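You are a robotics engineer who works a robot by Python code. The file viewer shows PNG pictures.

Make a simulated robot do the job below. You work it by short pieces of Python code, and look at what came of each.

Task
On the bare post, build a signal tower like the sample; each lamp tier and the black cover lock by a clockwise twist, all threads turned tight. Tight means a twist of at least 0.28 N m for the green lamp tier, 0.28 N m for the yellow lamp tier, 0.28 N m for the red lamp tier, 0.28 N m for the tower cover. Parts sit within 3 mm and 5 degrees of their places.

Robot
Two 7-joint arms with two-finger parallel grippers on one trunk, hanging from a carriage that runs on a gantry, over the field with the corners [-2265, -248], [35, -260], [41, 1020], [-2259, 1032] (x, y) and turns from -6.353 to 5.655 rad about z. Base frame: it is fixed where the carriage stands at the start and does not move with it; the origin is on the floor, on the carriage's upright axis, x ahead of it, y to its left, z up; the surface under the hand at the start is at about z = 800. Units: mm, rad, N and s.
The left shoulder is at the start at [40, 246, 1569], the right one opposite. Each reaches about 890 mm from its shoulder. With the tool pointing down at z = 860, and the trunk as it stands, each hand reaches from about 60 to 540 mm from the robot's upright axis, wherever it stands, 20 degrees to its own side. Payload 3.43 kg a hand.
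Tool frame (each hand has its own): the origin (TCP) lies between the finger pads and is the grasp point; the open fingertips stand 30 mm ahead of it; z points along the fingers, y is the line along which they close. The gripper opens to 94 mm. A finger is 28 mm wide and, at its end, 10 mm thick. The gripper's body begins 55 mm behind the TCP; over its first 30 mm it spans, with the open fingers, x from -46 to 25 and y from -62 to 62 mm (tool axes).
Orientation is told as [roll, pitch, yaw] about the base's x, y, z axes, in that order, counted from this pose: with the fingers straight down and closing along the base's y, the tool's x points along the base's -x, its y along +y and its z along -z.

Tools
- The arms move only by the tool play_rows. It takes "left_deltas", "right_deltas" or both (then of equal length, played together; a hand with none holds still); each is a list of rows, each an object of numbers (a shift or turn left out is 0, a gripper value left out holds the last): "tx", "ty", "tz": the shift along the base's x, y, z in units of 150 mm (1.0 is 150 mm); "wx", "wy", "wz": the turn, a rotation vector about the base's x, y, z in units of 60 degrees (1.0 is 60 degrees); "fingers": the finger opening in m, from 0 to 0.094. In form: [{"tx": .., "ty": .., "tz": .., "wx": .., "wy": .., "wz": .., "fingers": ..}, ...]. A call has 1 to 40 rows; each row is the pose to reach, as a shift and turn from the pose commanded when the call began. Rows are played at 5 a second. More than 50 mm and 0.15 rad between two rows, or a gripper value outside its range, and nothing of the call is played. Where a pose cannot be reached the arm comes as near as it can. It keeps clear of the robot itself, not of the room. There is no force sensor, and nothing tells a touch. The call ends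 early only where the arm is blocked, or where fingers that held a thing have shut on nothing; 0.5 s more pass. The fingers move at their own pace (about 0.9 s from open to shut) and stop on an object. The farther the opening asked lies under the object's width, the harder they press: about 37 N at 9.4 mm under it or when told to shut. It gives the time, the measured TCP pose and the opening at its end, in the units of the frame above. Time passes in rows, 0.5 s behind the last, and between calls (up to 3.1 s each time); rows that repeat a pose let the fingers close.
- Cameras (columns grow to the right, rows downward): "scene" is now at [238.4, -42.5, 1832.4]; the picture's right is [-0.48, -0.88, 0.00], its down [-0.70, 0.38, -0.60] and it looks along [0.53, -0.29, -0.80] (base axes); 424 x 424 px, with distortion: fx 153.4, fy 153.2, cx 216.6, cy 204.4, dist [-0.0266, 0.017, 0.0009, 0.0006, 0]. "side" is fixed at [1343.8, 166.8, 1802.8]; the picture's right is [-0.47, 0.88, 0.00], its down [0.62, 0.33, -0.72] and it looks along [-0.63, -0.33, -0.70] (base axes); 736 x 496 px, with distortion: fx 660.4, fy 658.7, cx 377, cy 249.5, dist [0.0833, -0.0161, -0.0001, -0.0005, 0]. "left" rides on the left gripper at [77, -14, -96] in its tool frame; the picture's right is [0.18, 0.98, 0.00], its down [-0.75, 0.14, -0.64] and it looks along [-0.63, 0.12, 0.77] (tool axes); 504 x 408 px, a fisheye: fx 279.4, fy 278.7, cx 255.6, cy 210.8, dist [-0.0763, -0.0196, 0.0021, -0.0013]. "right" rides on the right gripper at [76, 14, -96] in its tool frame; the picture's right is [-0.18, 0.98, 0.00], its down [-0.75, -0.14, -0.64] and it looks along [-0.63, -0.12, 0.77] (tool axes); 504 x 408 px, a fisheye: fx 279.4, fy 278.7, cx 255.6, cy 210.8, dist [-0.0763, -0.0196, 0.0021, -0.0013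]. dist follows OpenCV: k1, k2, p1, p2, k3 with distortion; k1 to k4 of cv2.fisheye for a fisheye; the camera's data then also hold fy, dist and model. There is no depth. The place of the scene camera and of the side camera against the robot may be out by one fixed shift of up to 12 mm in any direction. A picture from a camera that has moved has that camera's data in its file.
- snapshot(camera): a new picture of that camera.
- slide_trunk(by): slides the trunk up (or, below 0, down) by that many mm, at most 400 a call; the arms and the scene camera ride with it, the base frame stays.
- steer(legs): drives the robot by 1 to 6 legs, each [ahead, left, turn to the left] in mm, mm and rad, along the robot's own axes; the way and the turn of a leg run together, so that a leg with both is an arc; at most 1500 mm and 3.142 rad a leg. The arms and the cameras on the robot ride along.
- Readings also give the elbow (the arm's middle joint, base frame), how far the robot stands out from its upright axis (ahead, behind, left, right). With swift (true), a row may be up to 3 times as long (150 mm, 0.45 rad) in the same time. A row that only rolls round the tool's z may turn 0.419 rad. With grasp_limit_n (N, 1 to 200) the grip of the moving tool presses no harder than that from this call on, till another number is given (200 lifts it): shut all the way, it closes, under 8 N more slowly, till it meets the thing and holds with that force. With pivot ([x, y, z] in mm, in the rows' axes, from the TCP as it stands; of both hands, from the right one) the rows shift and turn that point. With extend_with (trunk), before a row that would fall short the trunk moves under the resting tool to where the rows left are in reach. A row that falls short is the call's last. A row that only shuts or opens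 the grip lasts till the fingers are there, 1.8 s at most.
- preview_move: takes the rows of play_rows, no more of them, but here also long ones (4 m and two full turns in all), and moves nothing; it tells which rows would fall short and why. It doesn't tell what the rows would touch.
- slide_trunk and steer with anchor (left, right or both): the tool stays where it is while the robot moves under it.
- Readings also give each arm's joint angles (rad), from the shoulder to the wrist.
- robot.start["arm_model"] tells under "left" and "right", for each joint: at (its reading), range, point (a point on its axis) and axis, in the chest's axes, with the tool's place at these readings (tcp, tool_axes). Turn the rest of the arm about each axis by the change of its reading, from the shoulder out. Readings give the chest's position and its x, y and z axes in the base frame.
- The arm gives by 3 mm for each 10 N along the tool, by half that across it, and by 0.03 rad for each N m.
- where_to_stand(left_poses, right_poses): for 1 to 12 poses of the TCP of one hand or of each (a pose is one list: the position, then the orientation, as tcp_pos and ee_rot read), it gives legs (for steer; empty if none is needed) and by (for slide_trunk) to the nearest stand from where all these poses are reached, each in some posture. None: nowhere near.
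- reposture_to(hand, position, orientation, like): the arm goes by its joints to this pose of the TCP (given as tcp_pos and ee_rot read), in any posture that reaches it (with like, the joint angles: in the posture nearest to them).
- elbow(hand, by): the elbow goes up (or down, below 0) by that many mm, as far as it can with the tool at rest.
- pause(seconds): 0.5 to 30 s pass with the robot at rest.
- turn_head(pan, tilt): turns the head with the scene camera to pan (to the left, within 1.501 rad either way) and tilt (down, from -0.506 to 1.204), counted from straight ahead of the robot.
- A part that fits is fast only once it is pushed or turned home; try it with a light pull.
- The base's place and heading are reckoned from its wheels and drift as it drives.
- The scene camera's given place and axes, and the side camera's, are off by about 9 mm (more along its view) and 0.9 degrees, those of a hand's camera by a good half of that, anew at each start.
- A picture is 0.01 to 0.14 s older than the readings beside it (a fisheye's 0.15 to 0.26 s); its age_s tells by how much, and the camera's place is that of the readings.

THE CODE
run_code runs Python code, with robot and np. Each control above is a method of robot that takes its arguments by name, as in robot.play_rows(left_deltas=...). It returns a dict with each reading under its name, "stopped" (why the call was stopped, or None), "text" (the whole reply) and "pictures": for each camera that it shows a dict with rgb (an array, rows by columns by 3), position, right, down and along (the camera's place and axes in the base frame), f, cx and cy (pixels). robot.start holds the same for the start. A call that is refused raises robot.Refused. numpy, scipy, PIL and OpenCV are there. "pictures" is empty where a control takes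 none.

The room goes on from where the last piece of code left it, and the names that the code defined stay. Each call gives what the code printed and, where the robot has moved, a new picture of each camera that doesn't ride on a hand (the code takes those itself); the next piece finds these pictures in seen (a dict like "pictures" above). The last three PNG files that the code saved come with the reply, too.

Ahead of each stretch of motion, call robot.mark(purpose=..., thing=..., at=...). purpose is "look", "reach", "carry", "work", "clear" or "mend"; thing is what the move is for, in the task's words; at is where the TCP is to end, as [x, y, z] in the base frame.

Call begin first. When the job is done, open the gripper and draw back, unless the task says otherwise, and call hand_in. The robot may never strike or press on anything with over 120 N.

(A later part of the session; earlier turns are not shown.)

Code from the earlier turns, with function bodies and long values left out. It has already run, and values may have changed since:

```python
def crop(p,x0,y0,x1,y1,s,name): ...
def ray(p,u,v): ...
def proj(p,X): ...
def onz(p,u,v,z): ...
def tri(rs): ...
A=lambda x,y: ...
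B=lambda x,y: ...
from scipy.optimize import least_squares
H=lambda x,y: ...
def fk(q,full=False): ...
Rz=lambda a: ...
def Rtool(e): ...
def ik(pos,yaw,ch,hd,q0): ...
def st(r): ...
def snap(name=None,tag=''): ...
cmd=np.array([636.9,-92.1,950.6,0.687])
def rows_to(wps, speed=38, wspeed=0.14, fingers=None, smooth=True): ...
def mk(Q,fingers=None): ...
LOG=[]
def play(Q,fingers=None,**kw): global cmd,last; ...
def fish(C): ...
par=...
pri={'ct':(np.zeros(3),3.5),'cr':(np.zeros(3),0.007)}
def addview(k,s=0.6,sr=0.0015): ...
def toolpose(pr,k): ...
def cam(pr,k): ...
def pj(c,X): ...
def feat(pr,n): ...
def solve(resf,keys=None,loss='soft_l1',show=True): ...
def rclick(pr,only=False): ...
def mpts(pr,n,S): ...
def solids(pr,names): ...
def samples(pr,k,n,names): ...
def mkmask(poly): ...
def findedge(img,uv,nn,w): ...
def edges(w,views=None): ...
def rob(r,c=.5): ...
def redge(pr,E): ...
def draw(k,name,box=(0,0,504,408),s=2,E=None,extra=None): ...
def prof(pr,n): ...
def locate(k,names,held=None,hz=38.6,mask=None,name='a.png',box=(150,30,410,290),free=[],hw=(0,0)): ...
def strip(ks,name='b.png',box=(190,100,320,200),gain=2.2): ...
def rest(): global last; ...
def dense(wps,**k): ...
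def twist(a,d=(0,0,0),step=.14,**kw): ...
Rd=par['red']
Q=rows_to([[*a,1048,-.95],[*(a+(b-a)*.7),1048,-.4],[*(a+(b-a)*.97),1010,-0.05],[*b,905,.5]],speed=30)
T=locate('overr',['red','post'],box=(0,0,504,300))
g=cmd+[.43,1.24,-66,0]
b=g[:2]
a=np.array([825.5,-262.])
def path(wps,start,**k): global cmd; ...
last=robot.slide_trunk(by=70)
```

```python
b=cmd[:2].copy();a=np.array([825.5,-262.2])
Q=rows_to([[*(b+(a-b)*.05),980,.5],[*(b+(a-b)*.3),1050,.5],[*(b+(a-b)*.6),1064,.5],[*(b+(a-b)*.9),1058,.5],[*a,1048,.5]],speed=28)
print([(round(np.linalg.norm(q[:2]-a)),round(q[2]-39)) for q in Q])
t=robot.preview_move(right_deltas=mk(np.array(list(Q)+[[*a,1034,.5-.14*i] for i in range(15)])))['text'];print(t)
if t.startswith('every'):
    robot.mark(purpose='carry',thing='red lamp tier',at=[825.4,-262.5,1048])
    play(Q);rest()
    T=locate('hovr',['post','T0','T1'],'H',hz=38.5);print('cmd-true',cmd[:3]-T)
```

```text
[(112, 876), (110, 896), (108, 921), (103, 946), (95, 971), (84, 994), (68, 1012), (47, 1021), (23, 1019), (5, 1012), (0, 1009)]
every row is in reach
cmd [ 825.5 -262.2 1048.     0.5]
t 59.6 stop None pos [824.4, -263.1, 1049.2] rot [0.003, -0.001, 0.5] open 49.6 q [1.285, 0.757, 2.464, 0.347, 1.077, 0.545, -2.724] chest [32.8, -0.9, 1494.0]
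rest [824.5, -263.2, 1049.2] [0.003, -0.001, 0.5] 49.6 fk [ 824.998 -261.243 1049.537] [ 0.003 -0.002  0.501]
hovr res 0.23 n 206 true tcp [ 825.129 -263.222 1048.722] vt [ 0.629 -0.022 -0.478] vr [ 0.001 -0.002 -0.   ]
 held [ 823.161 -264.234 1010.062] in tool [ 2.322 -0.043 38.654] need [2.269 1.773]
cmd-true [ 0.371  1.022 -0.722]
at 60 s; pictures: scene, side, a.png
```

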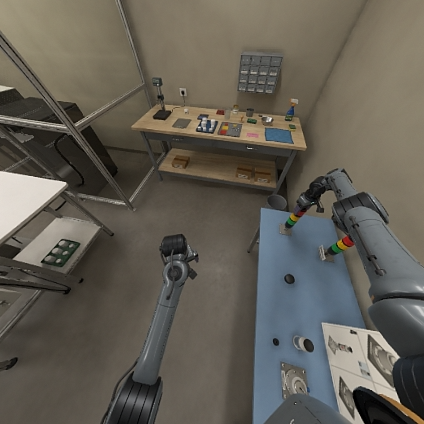

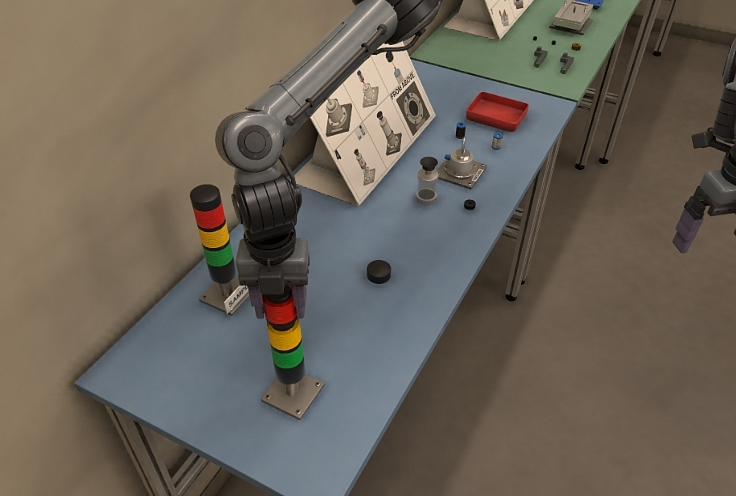

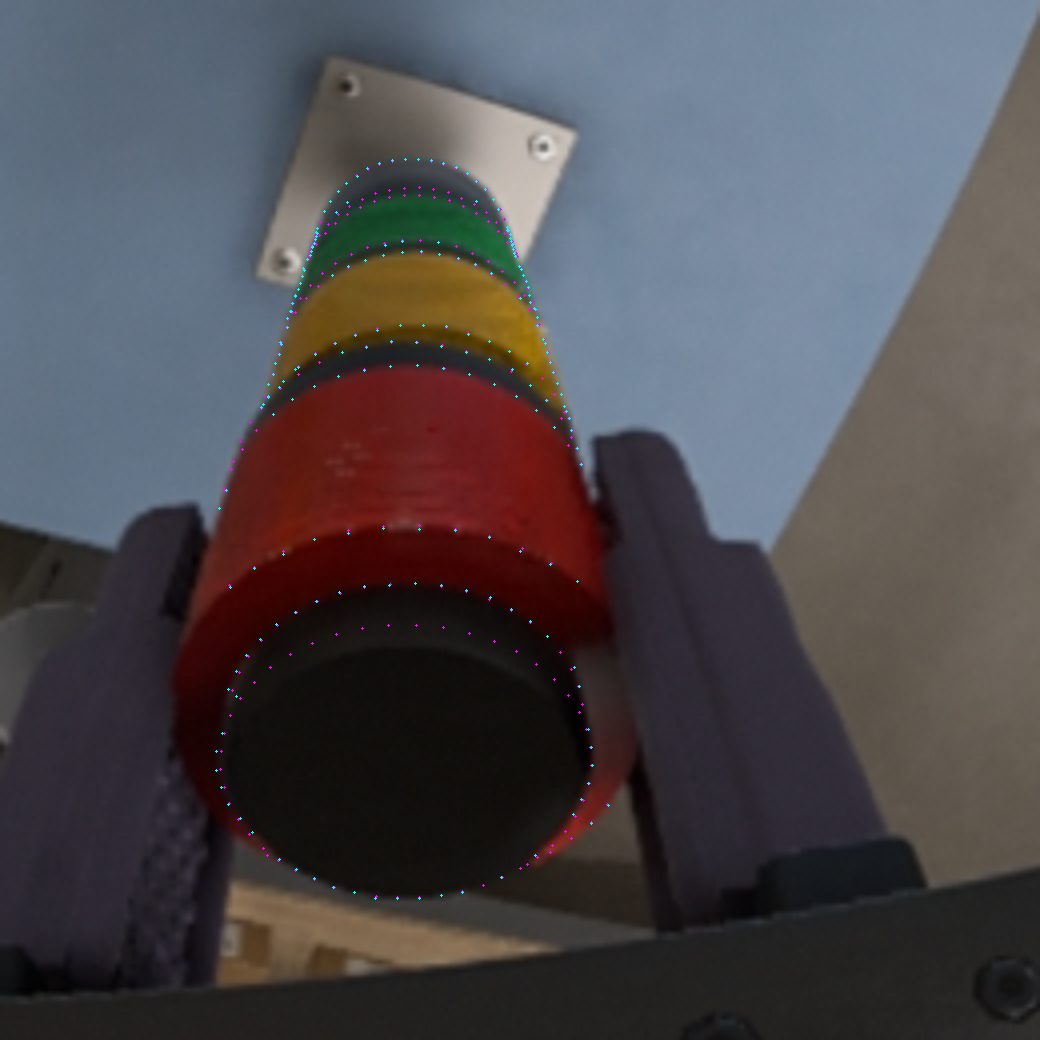

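```python
robot.mark(purpose='carry',thing='red lamp tier',at=[827.4,-261.4,1035])
c=cmd.copy();play([c+[1.6,1.3,-1.5,0],c+[2.27,1.77,-3.3,0]]);rest()
T=locate('nearr',['post','T0','T1'],'H',hz=38.6,hw=(2.3,0));need=par['post']-par['Hnearr'][:2]
if np.linalg.norm(need)<1.8:
    c=cmd.copy()+[*need,0,0];dz=par['Hnearr'][2]-996.3
    play([c+[0,0,-dz*f,0] for f in(.15,.45,.75,1)]);rest()
    T=locate('setr',['post','T0','T1'],'H',hz=38.6,hw=(2.3,0));print('cmd-true',cmd[:3]-T)
```

```text
cmd [ 827.77 -260.43 1044.7     0.5 ]
t 60.9 stop None pos [828.0, -260.8, 1046.9] rot [0.003, -0.001, 0.5] open 49.6 q [1.274, 0.771, 2.553, 0.333, 1.03, 0.613, -2.77] chest [32.8, -0.9, 1494.0]
rest [828.0, -260.5, 1046.9] [0.003, -0.001, 0.5] 49.6 fk [ 827.526 -259.951 1046.421] [ 0.002 -0.002  0.5  ]
nearr res 0.24 n 209 true tcp [ 827.615 -261.033 1045.888] vt [-0.385 -0.533 -1.012] vr [ 0.001 -0.003 -0.   ]
 held [ 825.699 -262.038 1007.185] in tool [ 2.308 -0.061 38.694] need [-0.268 -0.423]
cmd [ 827.502 -260.853 1033.815    0.5  ]
t 62.1 stop None pos [825.3, -260.6, 1041.4] rot [-0.001, -0.003, 0.497] open 49.6 q [1.278, 0.757, 2.543, 0.363, 1.014, 0.592, -2.786] chest [33.1, -0.9, 1494.8]
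rest [825.3, -260.5, 1041.3] [-0.002, -0.004, 0.498] 49.6 fk [ 825.935 -259.593 1041.594] [ 0.001 -0.003  0.5  ]
setr res 0.24 n 193 true tcp [ 825.983 -261.065 1041.371] vt [ 0.683 -0.565  0.071] vr [ 0.002 -0.001 -0.   ]
 held [ 824.023 -262.094 1002.685] in tool [ 2.429  0.04  38.673] need [ 1.408 -0.366]
cmd-true [ 1.519  0.212 -7.556]
at 63 s; pictures: scene, side, a.png
```

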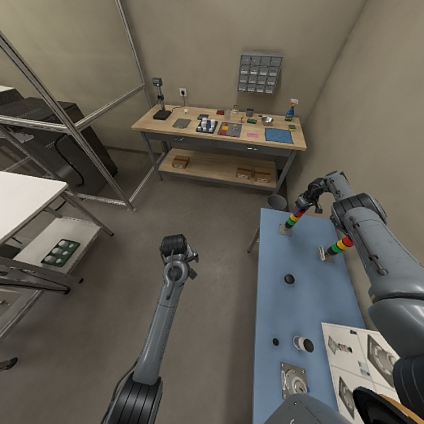

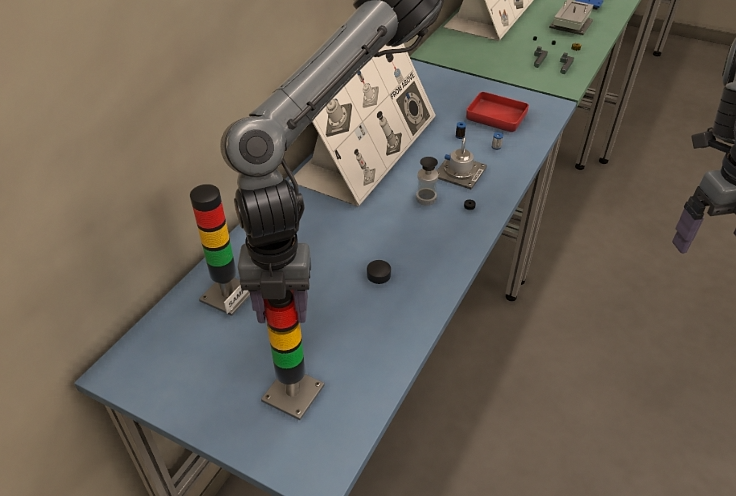

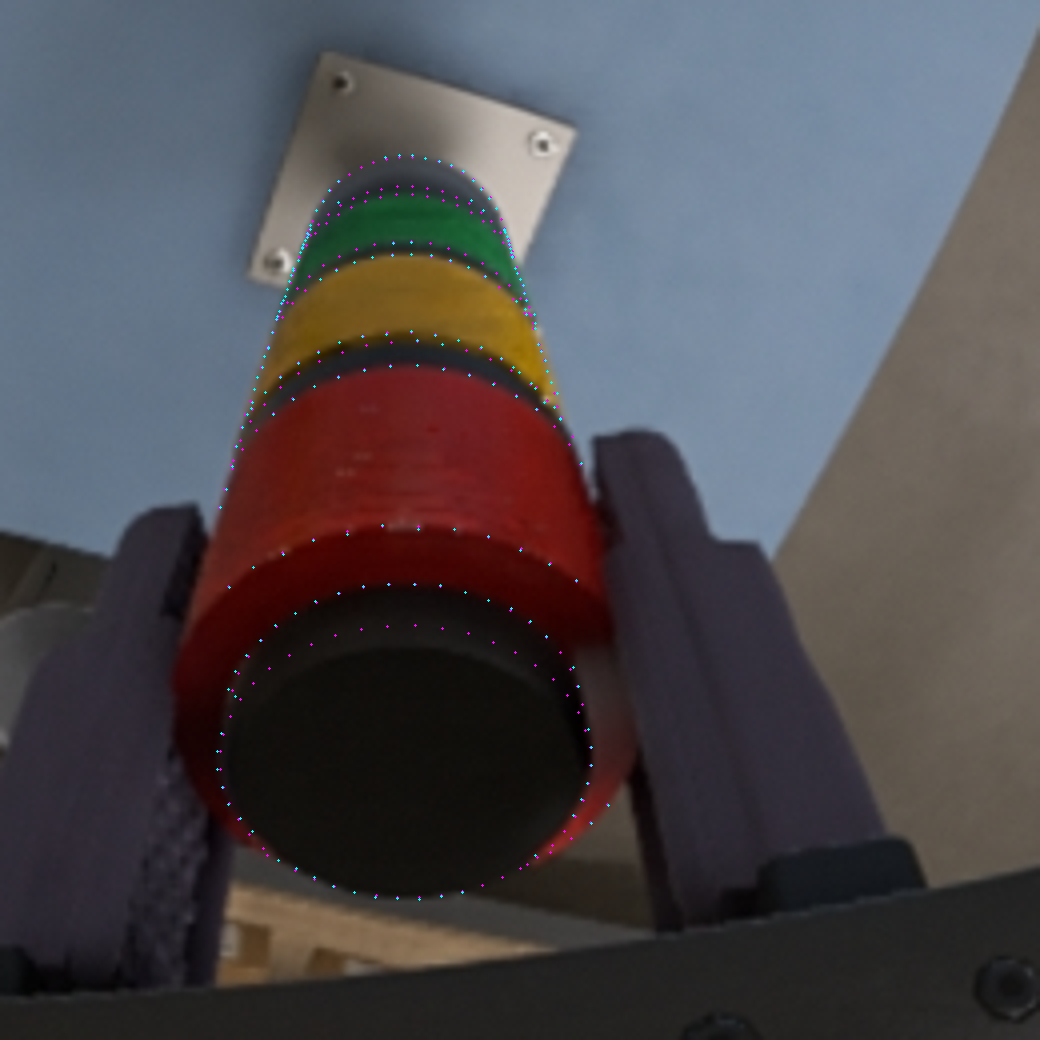

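```python
robot.mark(purpose='mend',thing='red lamp tier',at=[827.5,-261.4,1038])
c=cmd.copy();play([c+[.7,-.2,4,0],c+[1.4,-.4,5.5,0],c+[1.4,-.4,3,0],c+[1.4,-.4,0,0]]);rest()
T=locate('setr',['post','T0','T1'],'H',hz=38.6,hw=(2.3,0));print('cmd-true',cmd[:3]-T)
```

```text
cmd [ 828.902 -261.253 1033.815    0.5  ]
t 63.8 stop None pos [825.4, -260.6, 1041.5] rot [-0.001, 0.003, 0.498] open 49.6 q [1.279, 0.761, 2.564, 0.363, 1.002, 0.616, -2.801] chest [33.1, -0.9, 1494.7]
rest [825.4, -260.6, 1041.5] [-0.001, 0.003, 0.498] 49.6 fk [ 825.907 -260.557 1041.743] [-0.001  0.003  0.5  ]
setr res 0.23 n 198 true tcp [ 826.107 -261.185 1041.472] vt [ 0.707 -0.585 -0.028] vr [ 0.002 -0.002  0.   ]
 held [ 824.129 -262.201 1002.89 ] in tool [ 2.211  0.075 38.583] need [ 1.302 -0.26 ]
cmd-true [ 2.795 -0.068 -7.658]
at 64 s; pictures: scene, side, a.png
```

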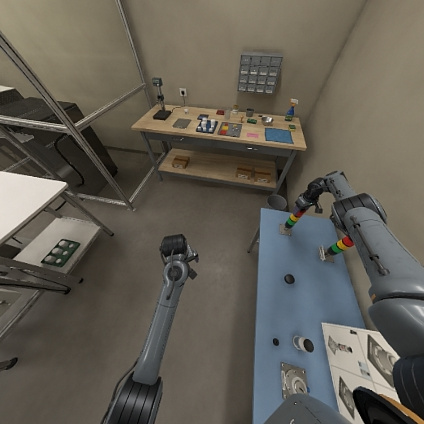

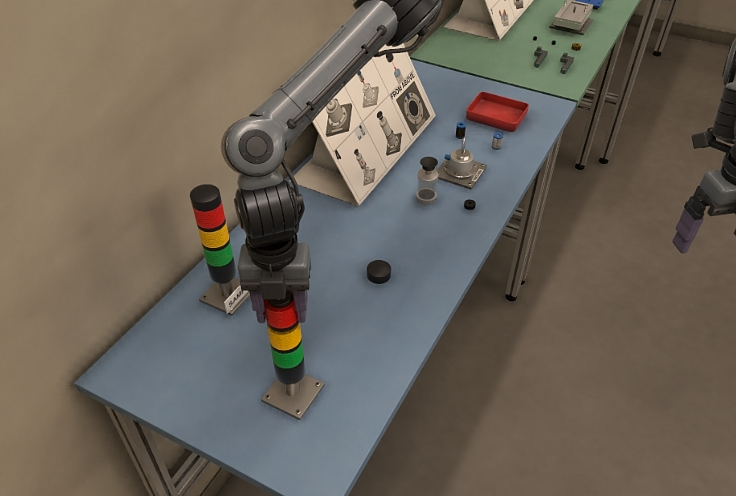

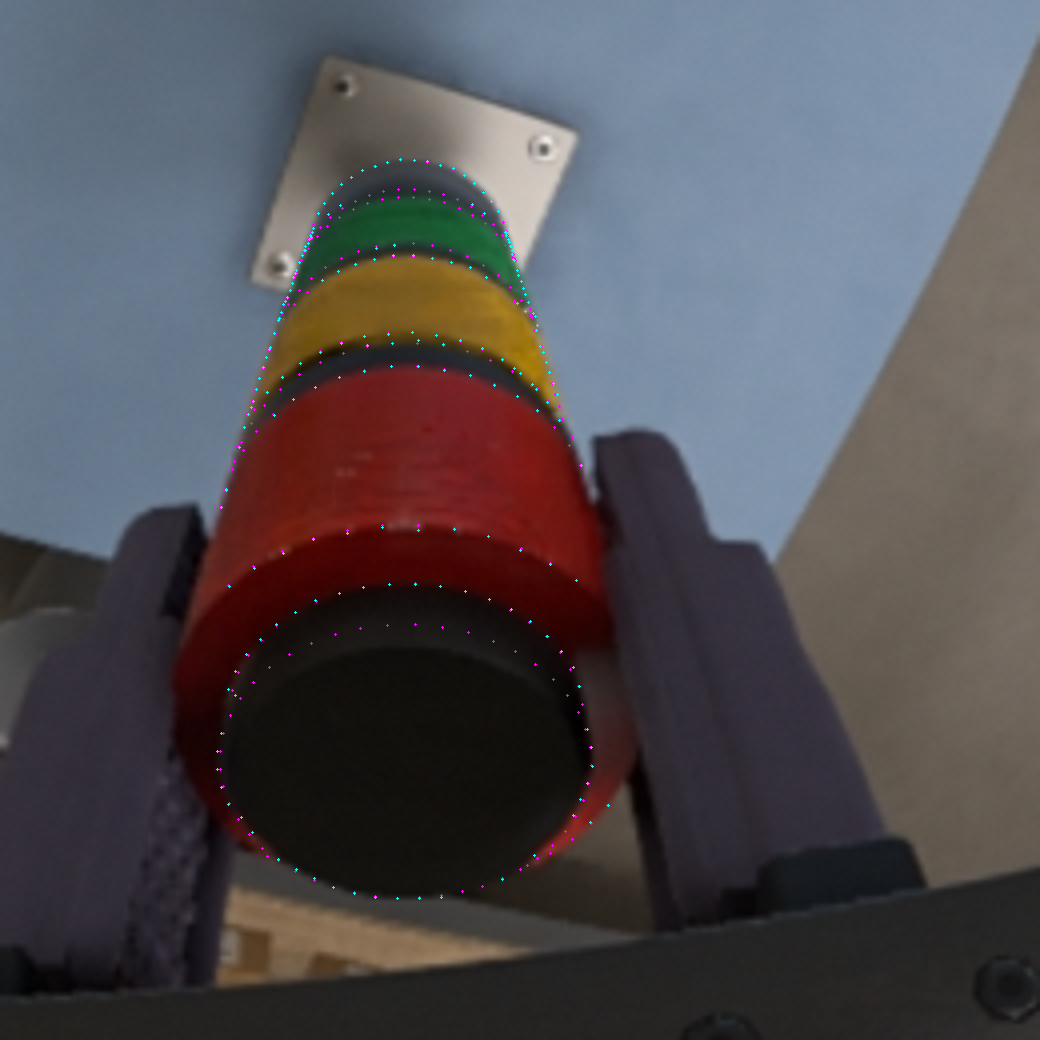

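```python
robot.mark(purpose='mend',thing='red lamp tier',at=[827.5,-261.4,1038])
c=cmd.copy();play([c+[0,0,5,0],c+[0,0,9.5,0]]);rest()
T=locate('nearr',['post','T0','T1'],'H',hz=38.6,hw=(2.3,0));print('cmd-true',cmd[:3]-T)
```

```text
cmd [ 828.902 -261.253 1043.315    0.5  ]
t 65.0 stop None pos [826.6, -262.2, 1049.3] rot [0.001, 0.003, 0.5] open 49.6 q [1.302, 0.756, 2.517, 0.372, 1.031, 0.597, -2.777] chest [32.9, -0.9, 1494.7]
rest [826.2, -262.4, 1049.1] [0.001, 0.005, 0.498] 49.6 fk [ 826.322 -260.537 1049.459] [-0.001  0.006  0.5  ]
nearr res 0.24 n 201 true tcp [ 826.417 -261.025 1049.74 ] vt [0.217 1.375 0.64 ] vr [ 0.001 -0.003 -0.   ]
 held [ 824.39  -262.059 1011.238] in tool [ 2.201  0.05  38.506] need [ 1.041 -0.401]
cmd-true [ 2.485 -0.228 -6.425]
at 66 s; pictures: scene, side, a.png
```

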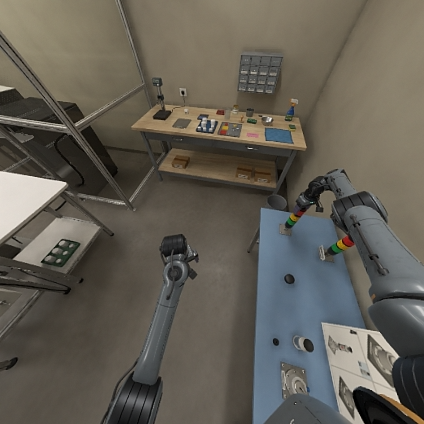

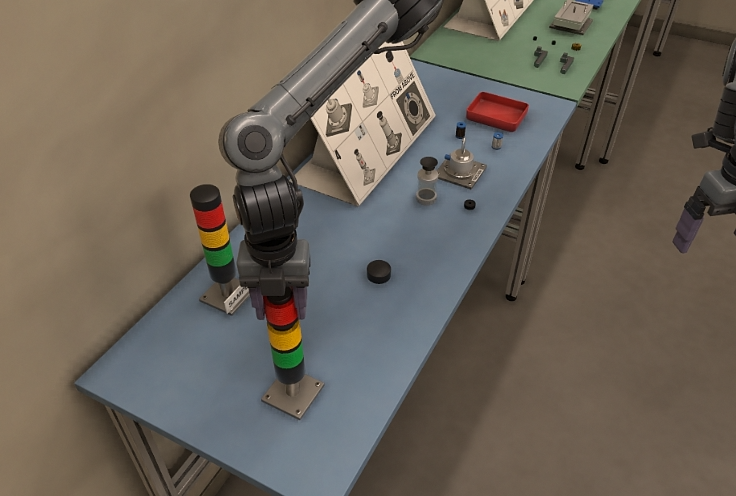

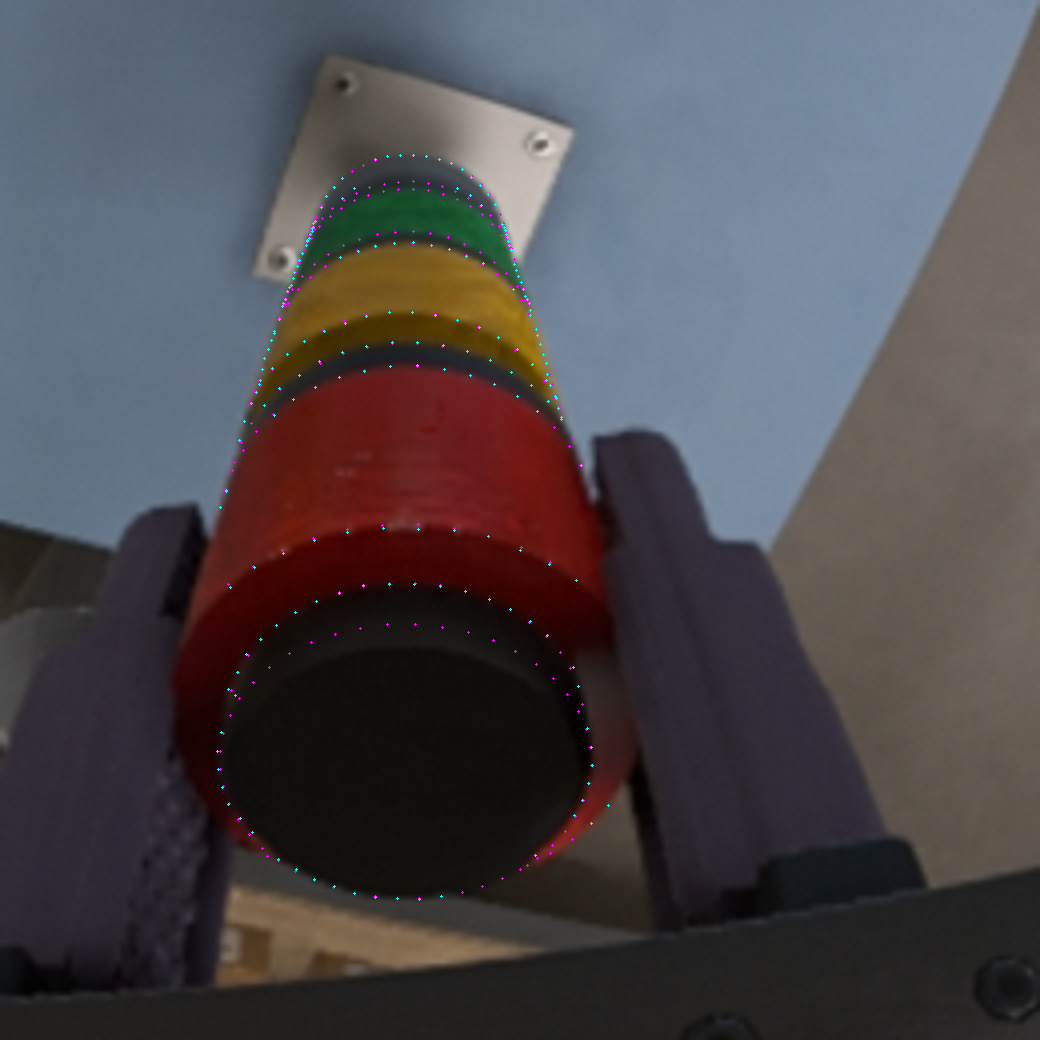

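```python
print([l for l in LOG[-3][1]['text'].split('\n') if not l.startswith(('left','chest','head'))])
robot.mark(purpose='mend',thing='red lamp tier',at=[826.4,-261,1049])
last=robot.slide_trunk(by=-50,anchor='right');st(last);rest()
T=locate('nearr',['post','T0','T1'],'H',hz=38.6,hw=(2.3,0));cmd[:3]=T;print(last['right_elbow'])
```

```text
['time_s: 62.1', 'right_tcp_pos: [825.3, -260.6, 1041.4]', 'right_ee_rot: [-0.001, -0.003, 0.497]', 'right_opening: 49.6', 'right_joint angles: [1.278, 0.757, 2.543, 0.363, 1.014, 0.592, -2.786]', 'right_elbow: [546.2, -218.3, 1401.5]', 'right hand out of reach, approached as far as the arm can: row 3 (row 3: joint 3 at its end (1 is at the shoulder); short by 5.0 mm and 0.0 rad)', "right joints allow a turn about the tool's z of: [5.76, -0.175]", 'trunk travel left (down, up): [-647.0, 134.0]', 'robot x, y, heading: [31.6, 1.3, 0.691]', 'stands out: [511.0, 94.0, 310.0, 758.0]']
t 66.8 stop None pos [826.3, -262.5, 1049.6] rot [0.001, 0.005, 0.498] open 49.6 q [1.459, 0.663, 2.183, 0.552, 1.189, 0.407, -2.704] chest [33.5, -2.8, 1443.7]
rest [826.4, -262.1, 1049.4] [0.001, 0.005, 0.498] 49.6 fk [ 827.498 -261.002 1050.087] [0.001 0.004 0.5  ]
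nearr res 0.24 n 199 true tcp [ 826.516 -260.641 1050.078] vt [0.116 1.459 0.678] vr [ 0.001 -0.003 -0.   ]
 held [ 824.533 -261.66  1011.471] in tool [ 2.161  0.033 38.61 ] need [ 0.897 -0.801]
[556.7, -188.9, 1396.1]
at 67 s; pictures: scene, side, a.png
```

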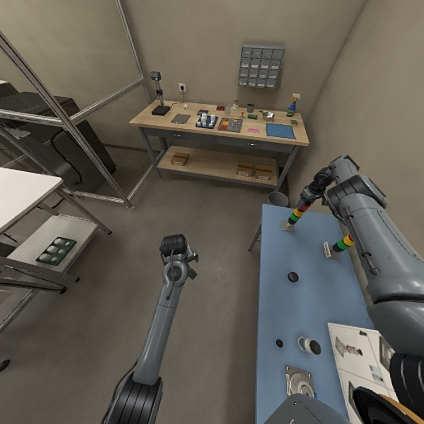

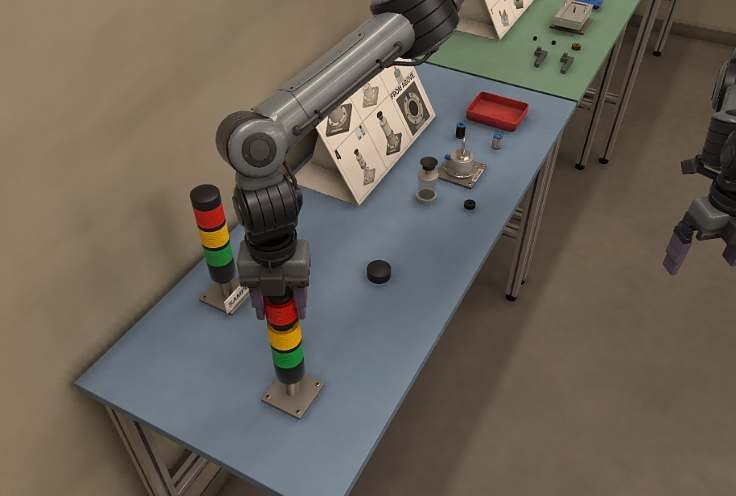

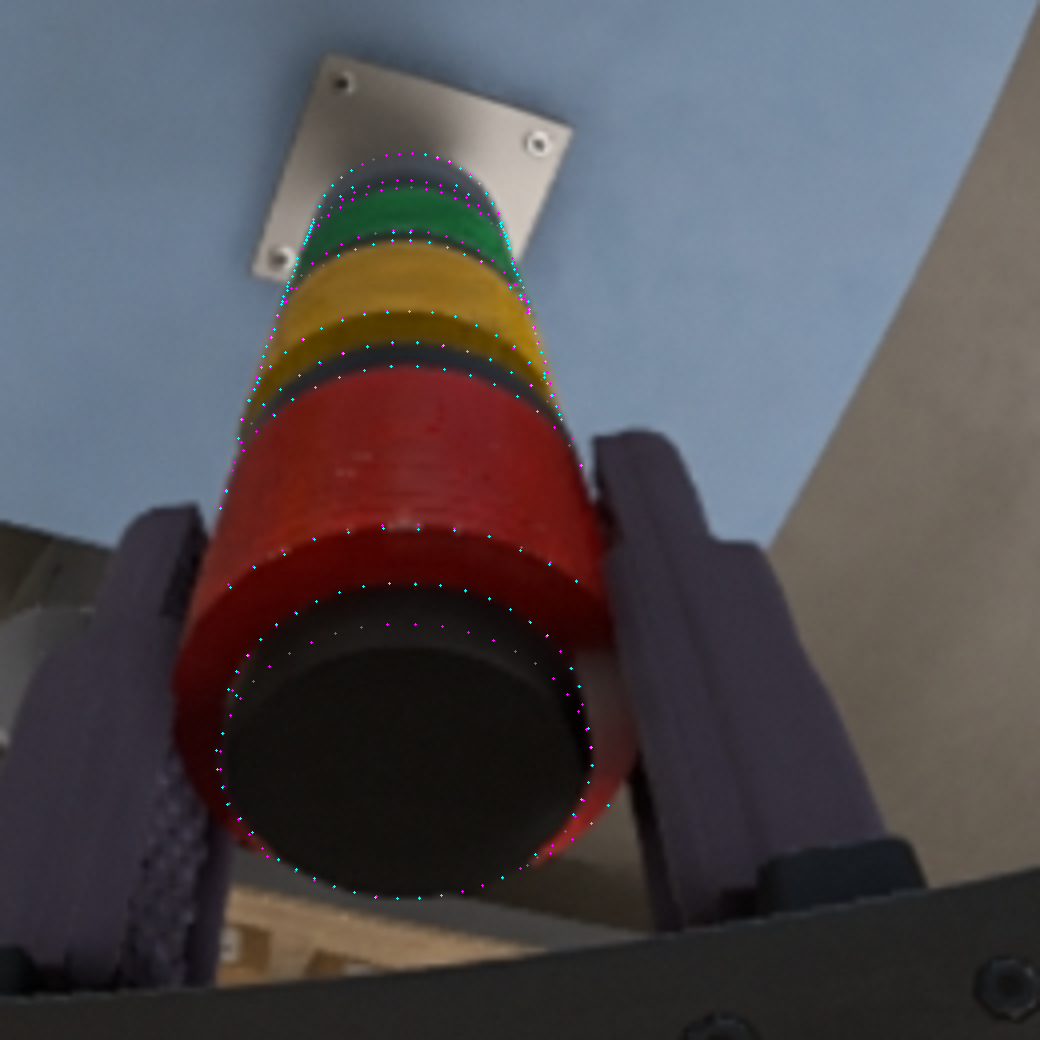

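```python
_st=st
def st(r):
    _st(r)
    for l in r['text'].split('\n'):
        if 'reach' in l or 'short' in l or 'block' in l: print('!!',l)
c=cmd.copy()+[.9,-.8,0,0];dz=1011.47-996.3
Q=[c+[0,0,-dz*f,0] for f in(.15,.35,.58,.8,1)]
t=robot.preview_move(right_deltas=mk(np.array(Q+[Q[-1]-[0,0,0,.14*i] for i in range(1,15)])))['text'];print(t)
robot.mark(purpose='carry',thing='red lamp tier',at=[827.4,-261.4,1036])
play(Q);rest()
T=locate('setr',['post','T0','T1'],'H',hz=38.6,hw=(2.3,0));print('cmd-true',cmd[:3]-T)
```

```text
every row is in reach
cmd [ 827.416 -261.441 1034.908    0.5  ]
t 68.6 stop None pos [827.6, -260.8, 1038.2] rot [0.003, 0.008, 0.501] open 49.3 q [1.41, 0.702, 2.262, 0.468, 1.169, 0.457, -2.69] chest [31.5, -1.1, 1445.7]
rest [827.6, -260.8, 1038.2] [0.003, 0.008, 0.501] 49.3 fk [ 826.17  -260.26  1039.874] [0.002 0.008 0.502]
setr res 0.24 n 195 true tcp [ 826.788 -261.638 1037.932] vt [-0.812 -0.838 -0.268] vr [ 0.    -0.004  0.   ]
 held [ 824.917 -262.51   999.167] in tool [ 1.895  0.079 38.773] need [0.513 0.05 ]
cmd-true [ 0.628  0.197 -3.024]
at 69 s; pictures: scene, side, a.png
```

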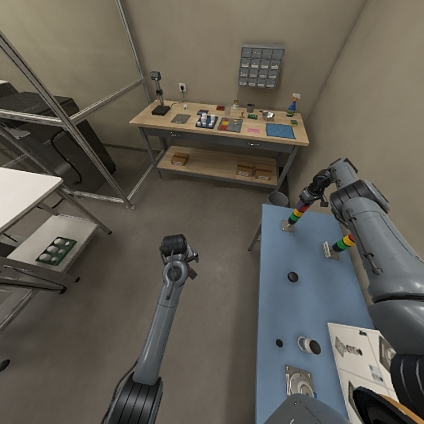

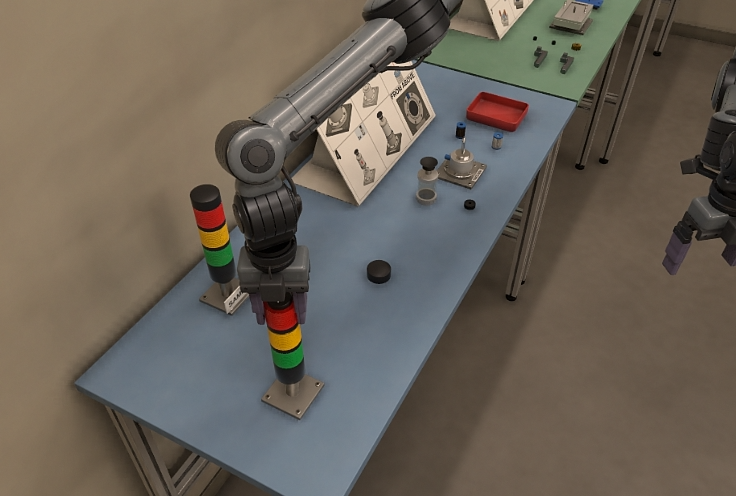

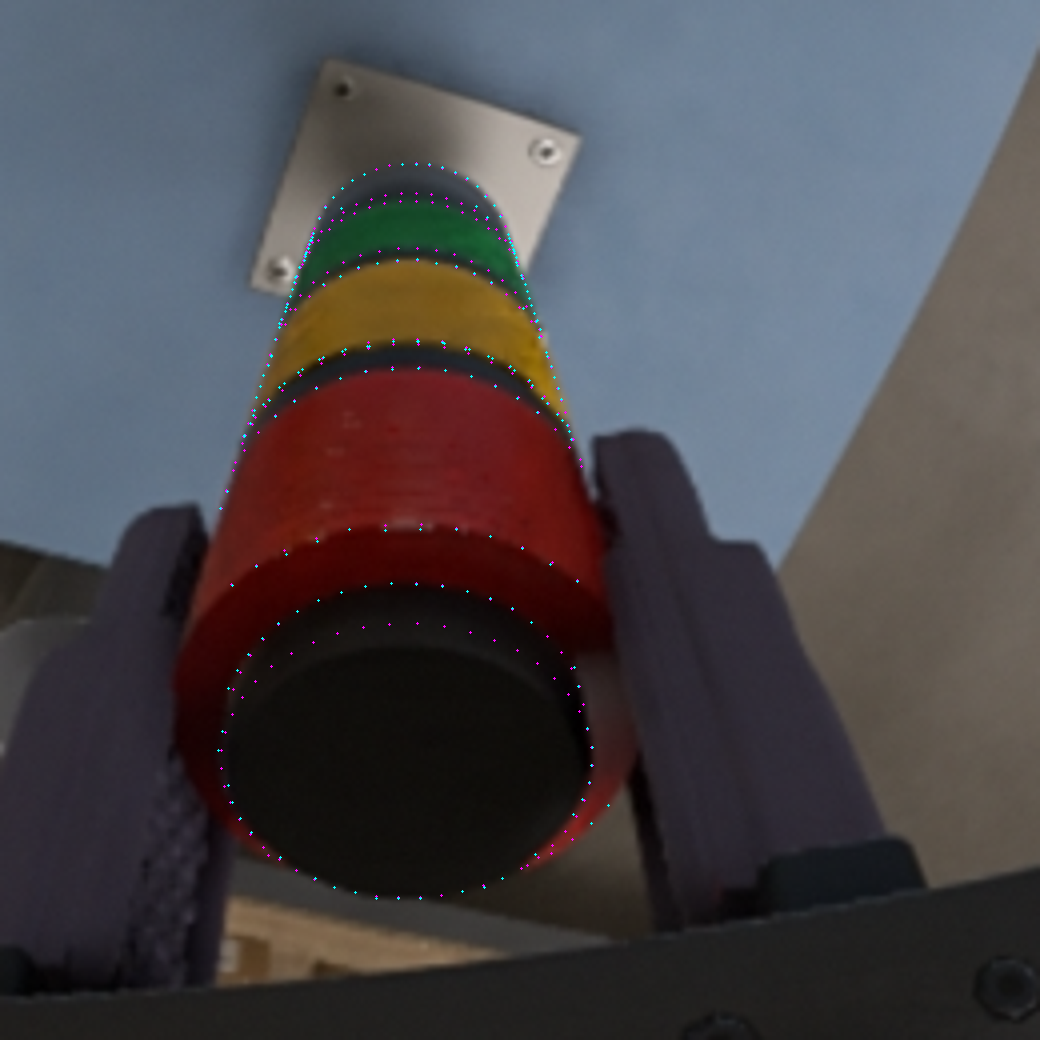

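```python
def twist2(angs,ex=0,**kw):
    c=cmd.copy();u=lambda y:np.array([np.cos(y),np.sin(y)])
    r=play([np.r_[c[:2]+ex*(u(c[3]-a)-u(c[3])),c[2],c[3]-a] for a in angs],**kw)
    lag=(r['right_ee_rot'][2]-cmd[3]+np.pi)%(2*np.pi)-np.pi;print('LAG',round(lag,4));return lag
ANG=list(np.arange(1,12)*.14)+[1.65,1.74,1.81,1.87]
robot.mark(purpose='work',thing='red lamp tier',at=[826,-264,1035])
twist2(ANG,2.0);rest()
T=locate('tr',['post','T0','T1'],'H',hz=38.3,hw=(2.0,0));print('cmd-true',cmd[:3]-T)
```

```text
cmd [ 826.06  -264.359 1034.908   -1.37 ]
t 72.5 stop None pos [824.7, -261.8, 1035.0] rot [-0.003, 0.007, -1.342] open 49.4 q [1.529, 0.684, 2.414, 0.677, 0.965, 0.579, -1.103] chest [31.5, -0.6, 1445.3]
LAG 0.028
rest [824.7, -261.8, 1035.0] [-0.003, 0.007, -1.342] 48.9 fk [ 824.653 -261.621 1036.501] [-0.002  0.008 -1.345]
tr res 0.21 n 189 true tcp [ 825.703 -262.088 1029.218] vt [ 1.003 -0.288 -5.782] vr [-0.001 -0.001 -0.   ]
 held [ 825.601 -261.555  991.69 ] in tool [ 0.338  0.108 37.53 ] need [-0.17  -0.905]
cmd-true [ 0.357 -2.271  5.69 ]
at 73 s; pictures: scene, side, a.png
```

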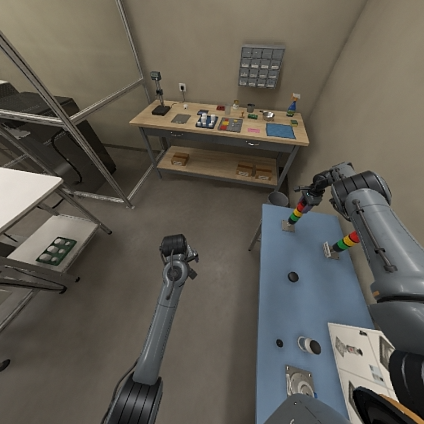

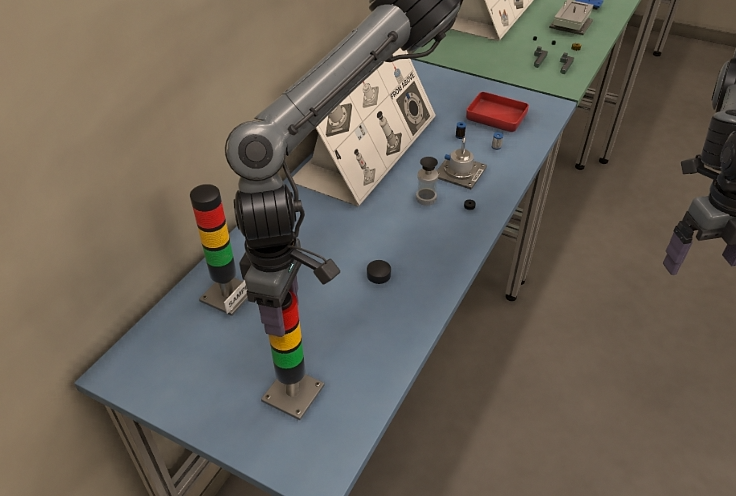

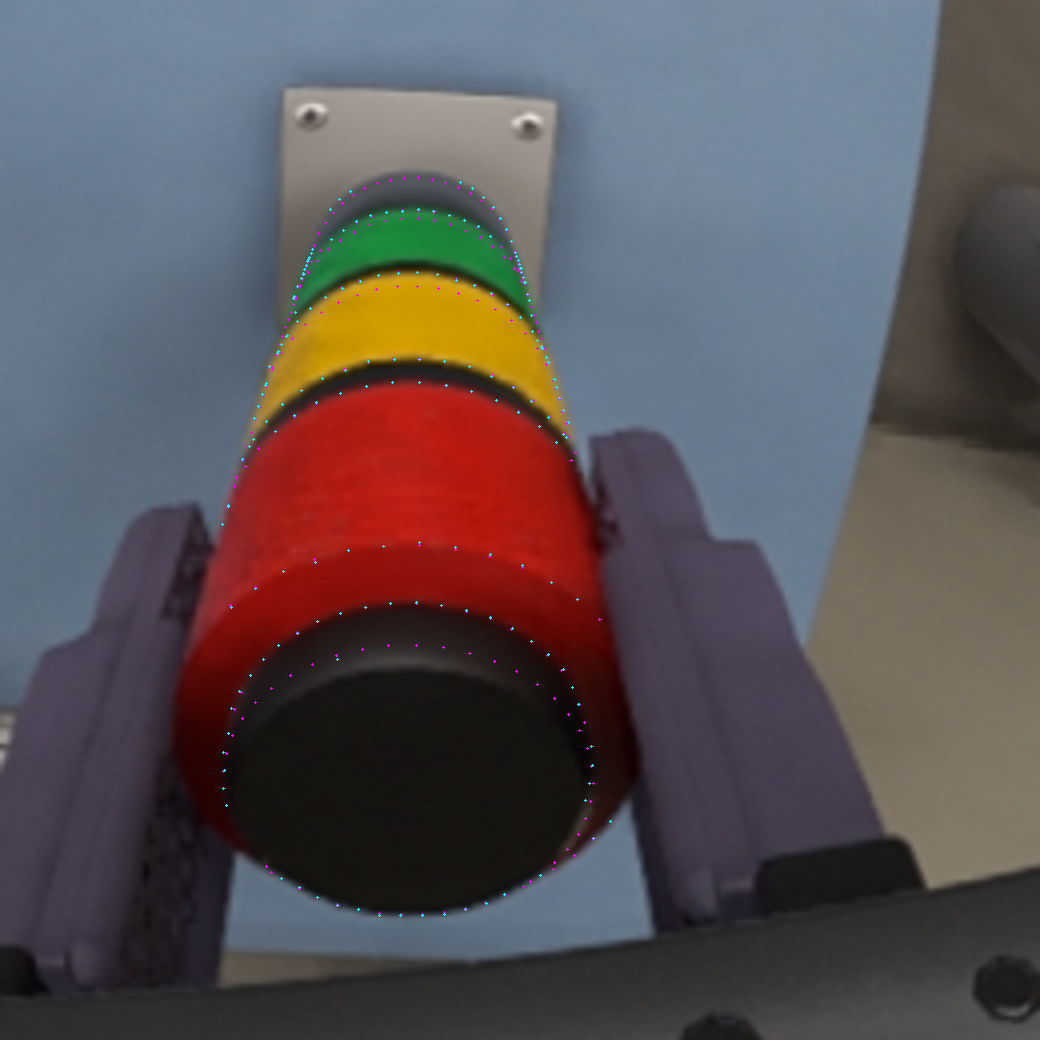

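```python
robot.mark(purpose='work',thing='red lamp tier',at=[825.5,-262.5,1036])
play([cmd+[-.3,1,2.5,0.008],cmd+[-.6,2,4,0.016]]);rest()
k='overy';T_,R_=toolpose(par,k);C_=cam(par,k)
def ft(x): return (pj(C_,T_+np.array([[x[0],x[3]-46.6,x[2]],[x[0],x[3]+46.6,x[2]],[x[1],x[3]-46.6,x[2]],[x[1],x[3]+46.6,x[2]]])@R_.T)-np.array([H(322,328),H(680,268),H(354,403),H(682,357)])).ravel()
r=least_squares(ft,[14,-14,30,0]);print('tips',r.x,r.fun)
a=cmd[:2].copy();b=par['cover']
for y1,y2 in[(-1.35,-1.35),(-.5,-.3),(0,0.3)]:
    Q2=path([[*a,1085,cmd[3]],[*(a+(b-a)*.25),1085,cmd[3]],[*b,900,y1],[*b,833,y1],[*b,880,y1],[*(a+(b-a)*.3),1100,y2],[*a,1095,y2],[*a,1076,y2]],cmd,speed=45,smooth=False)+[[*a,1076,y2-.2*i] for i in range(1,11)]
    print(y1,y2,len(Q2),robot.preview_move(right_deltas=mk(np.array(Q2)))['text'])
```

```text
cmd [ 825.46  -262.359 1038.908   -1.354]
t 73.6 stop None pos [824.2, -261.6, 1035.1] rot [0.002, 0.004, -1.346] open 49.3 q [1.536, 0.674, 2.398, 0.696, 0.965, 0.562, -1.101] chest [31.1, -2.5, 1443.5]
rest [824.2, -261.6, 1035.1] [0.002, 0.004, -1.346] 49.2 fk [ 823.694 -263.591 1034.802] [ 0.002  0.004 -1.347]
tips [ 15.824 -10.797  25.151   0.289] [-0.025 -0.225  0.004  0.206  0.095  0.731 -0.071 -0.684]
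-1.35 -1.35 32 every row is in reach
-0.5 -0.3 32 every row is in reach
0 0.3 35 every row is in reach
at 74 s; pictures: scene, side
```

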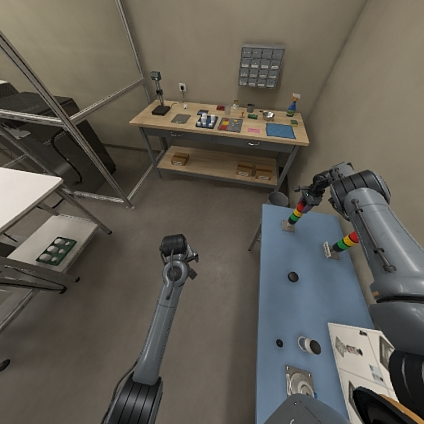

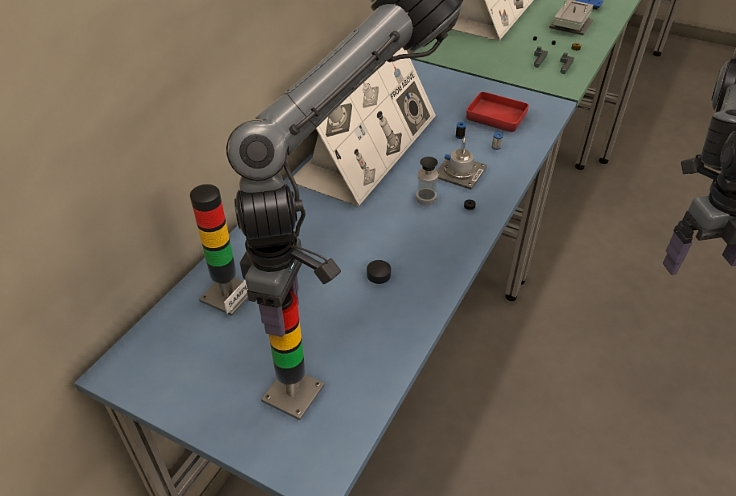

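```python
robot.mark(purpose='clear',thing='red lamp tier',at=[825.4,-262.4,1039])
play([cmd.copy()],fingers=0.094)
Q=rows_to([[*a,1094,-1.05],[*(a+(b-a)*.25),1096,-.7],[*(a+(b-a)*.9),940,-.4],[*b,880,-.4]],speed=34)
print([(round(np.linalg.norm(q[:2]-a)),round(q[2]-30)) for q in Q])
t=robot.preview_move(right_deltas=mk(Q))['text'];print(t)
if t.startswith('every'):
    robot.mark(purpose='reach',thing='black cover',at=[502.8,-262.5,880])
    play(Q);rest()
    T=locate('overc',['cover'],box=(130,30,390,290));print('need',b-T[:2],'cmd-true',cmd[:3]-T,last['right_elbow'])
```

```text
cmd [ 825.46  -262.359 1038.908   -1.354]
t 75.2 stop None pos [826.2, -262.8, 1039.8] rot [0.003, 0.003, -1.35] open 93.8 q [1.543, 0.672, 2.393, 0.703, 0.967, 0.56, -1.1] chest [31.3, -2.7, 1443.8]
[(0, 1015), (0, 1033), (6, 1053), (25, 1063), (53, 1065), (83, 1059), (110, 1044), (136, 1025), (162, 1005), (188, 986), (214, 966), (241, 947), (266, 927), (289, 905), (307, 879), (319, 857), (323, 850)]
every row is in reach
cmd [ 502.759 -262.5    880.      -0.4  ]
t 79.1 stop None pos [500.8, -263.6, 879.2] rot [0.0, -0.001, -0.401] open 93.8 q [1.152, 0.063, 2.258, 1.751, 0.988, -0.524, -2.286] chest [31.3, -2.7, 1443.6]
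rest [500.5, -263.5, 878.9] [0.002, -0.001, -0.4] 93.8 fk [ 500.678 -265.091  879.66 ] [-0.001 -0.    -0.4  ]
overc res 0.21 n 82 true tcp [ 502.511 -263.727  878.373] vt [ 2.011 -0.227 -0.527] vr [-0.    -0.001 -0.   ]
need [0.248 1.228] cmd-true [0.248 1.228 1.627] [479.0, -14.4, 1291.0]
at 80 s; pictures: scene, side, a.png
```

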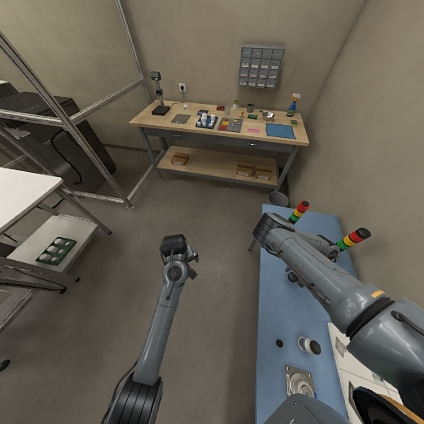

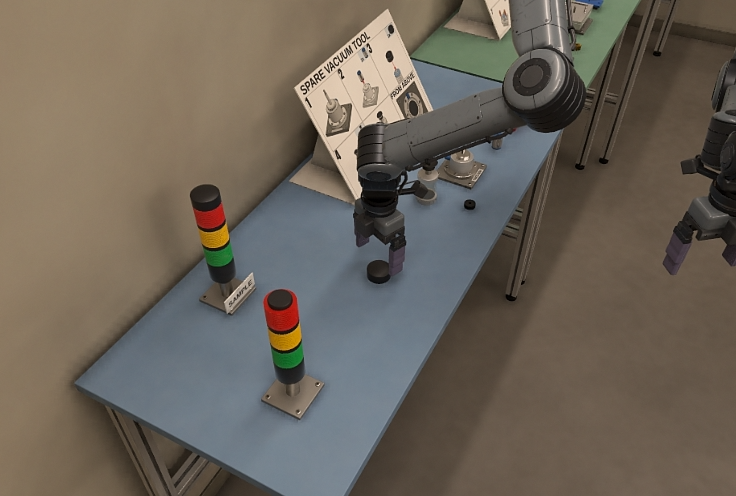

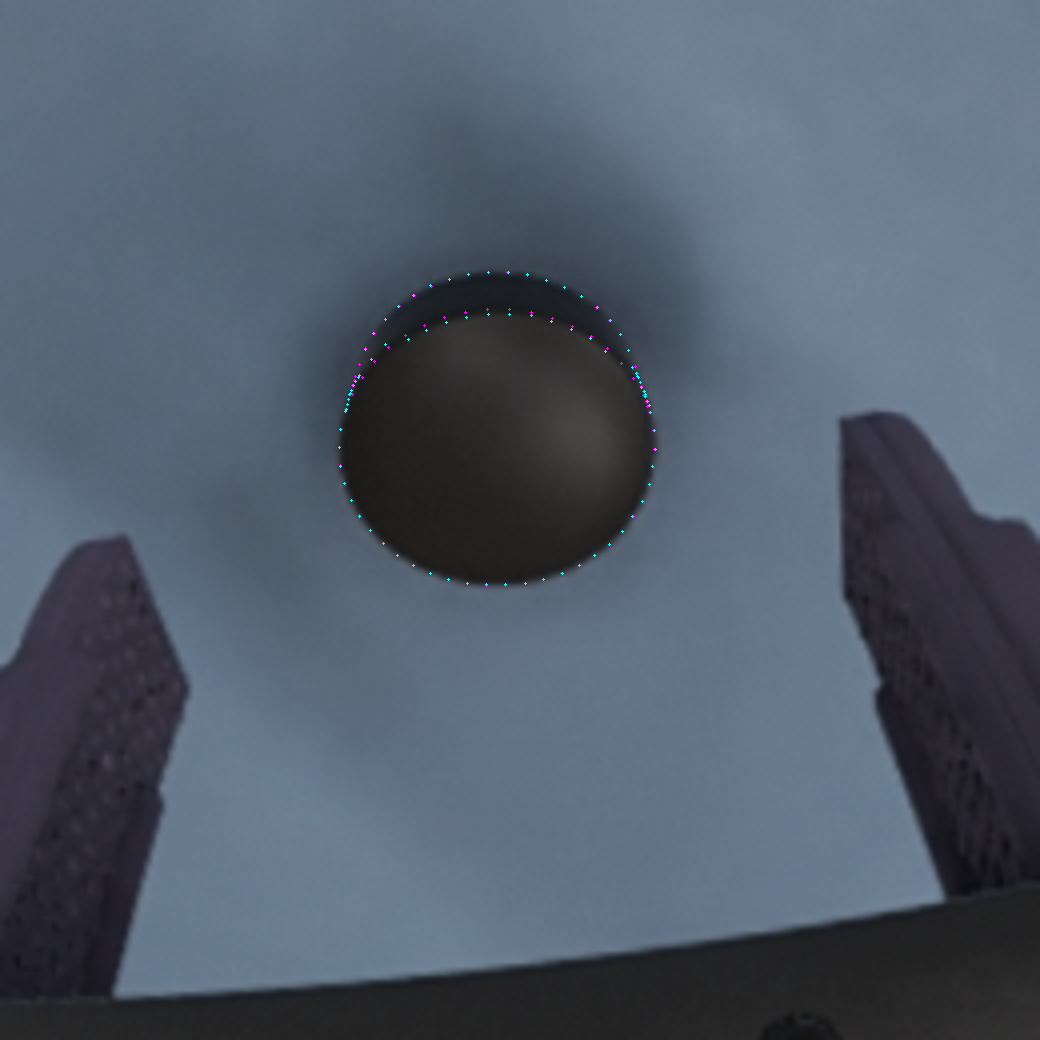

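```python
pri['cv']=(np.array([24.95,21]),np.array([.15,3]))
T=locate('overc',['cover'],box=(130,30,390,290),free=['cv']);nd=b-T[:2];print(nd)
robot.mark(purpose='reach',thing='black cover',at=[502.8,-262.5,834])
play(rows_to([cmd+[*nd,-45.8,0]],speed=18),fingers=0.07)
assert not last['stopped']
play([cmd.copy()],fingers=0.0,grasp_limit_n=28)
MASKC=mkmask([(140,816),(160,555),(250,535),(322,380),(360,315),(400,310),(420,385),(418,490),(412,555),(628,525),(614,450),(598,360),(595,275),(635,272),(688,330),(762,480),(840,490),(910,816)])
T=locate('gripc',[],'HC',hz=32.5,mask=MASKC)
```

```text
overc res 0.19 n 82 true tcp [ 501.561 -263.089  881.026] vt [1.061 0.411 2.126] vr [-0.    -0.001  0.   ]
cv [24.878 20.083]
[1.199 0.59 ]
cmd [ 503.958 -261.91   834.2     -0.4  ]
t 81.0 stop None pos [501.9, -261.2, 833.8] rot [0.001, 0.004, -0.4] open 69.2 q [0.995, 0.009, 2.21, 1.587, 0.951, -0.583, -2.084] chest [31.3, -2.7, 1443.5]
cmd [ 503.958 -261.91   834.2     -0.4  ]
t 82.3 stop None pos [502.0, -261.1, 833.8] rot [0.001, 0.004, -0.4] open 48.6 q [0.995, 0.01, 2.211, 1.587, 0.949, -0.583, -2.084] chest [31.3, -2.7, 1443.5]
gripc res 0.23 n 46 true tcp [ 502.  -261.1  833.8] vt [ 0. -0.  0.] vr [-0.001 -0.     0.   ]
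 held [ 501.782 -261.232  799.891] in tool [ 0.045 -0.199 33.91 ] need [323.649  -1.229]
at 82 s; pictures: scene, side, a.png
```

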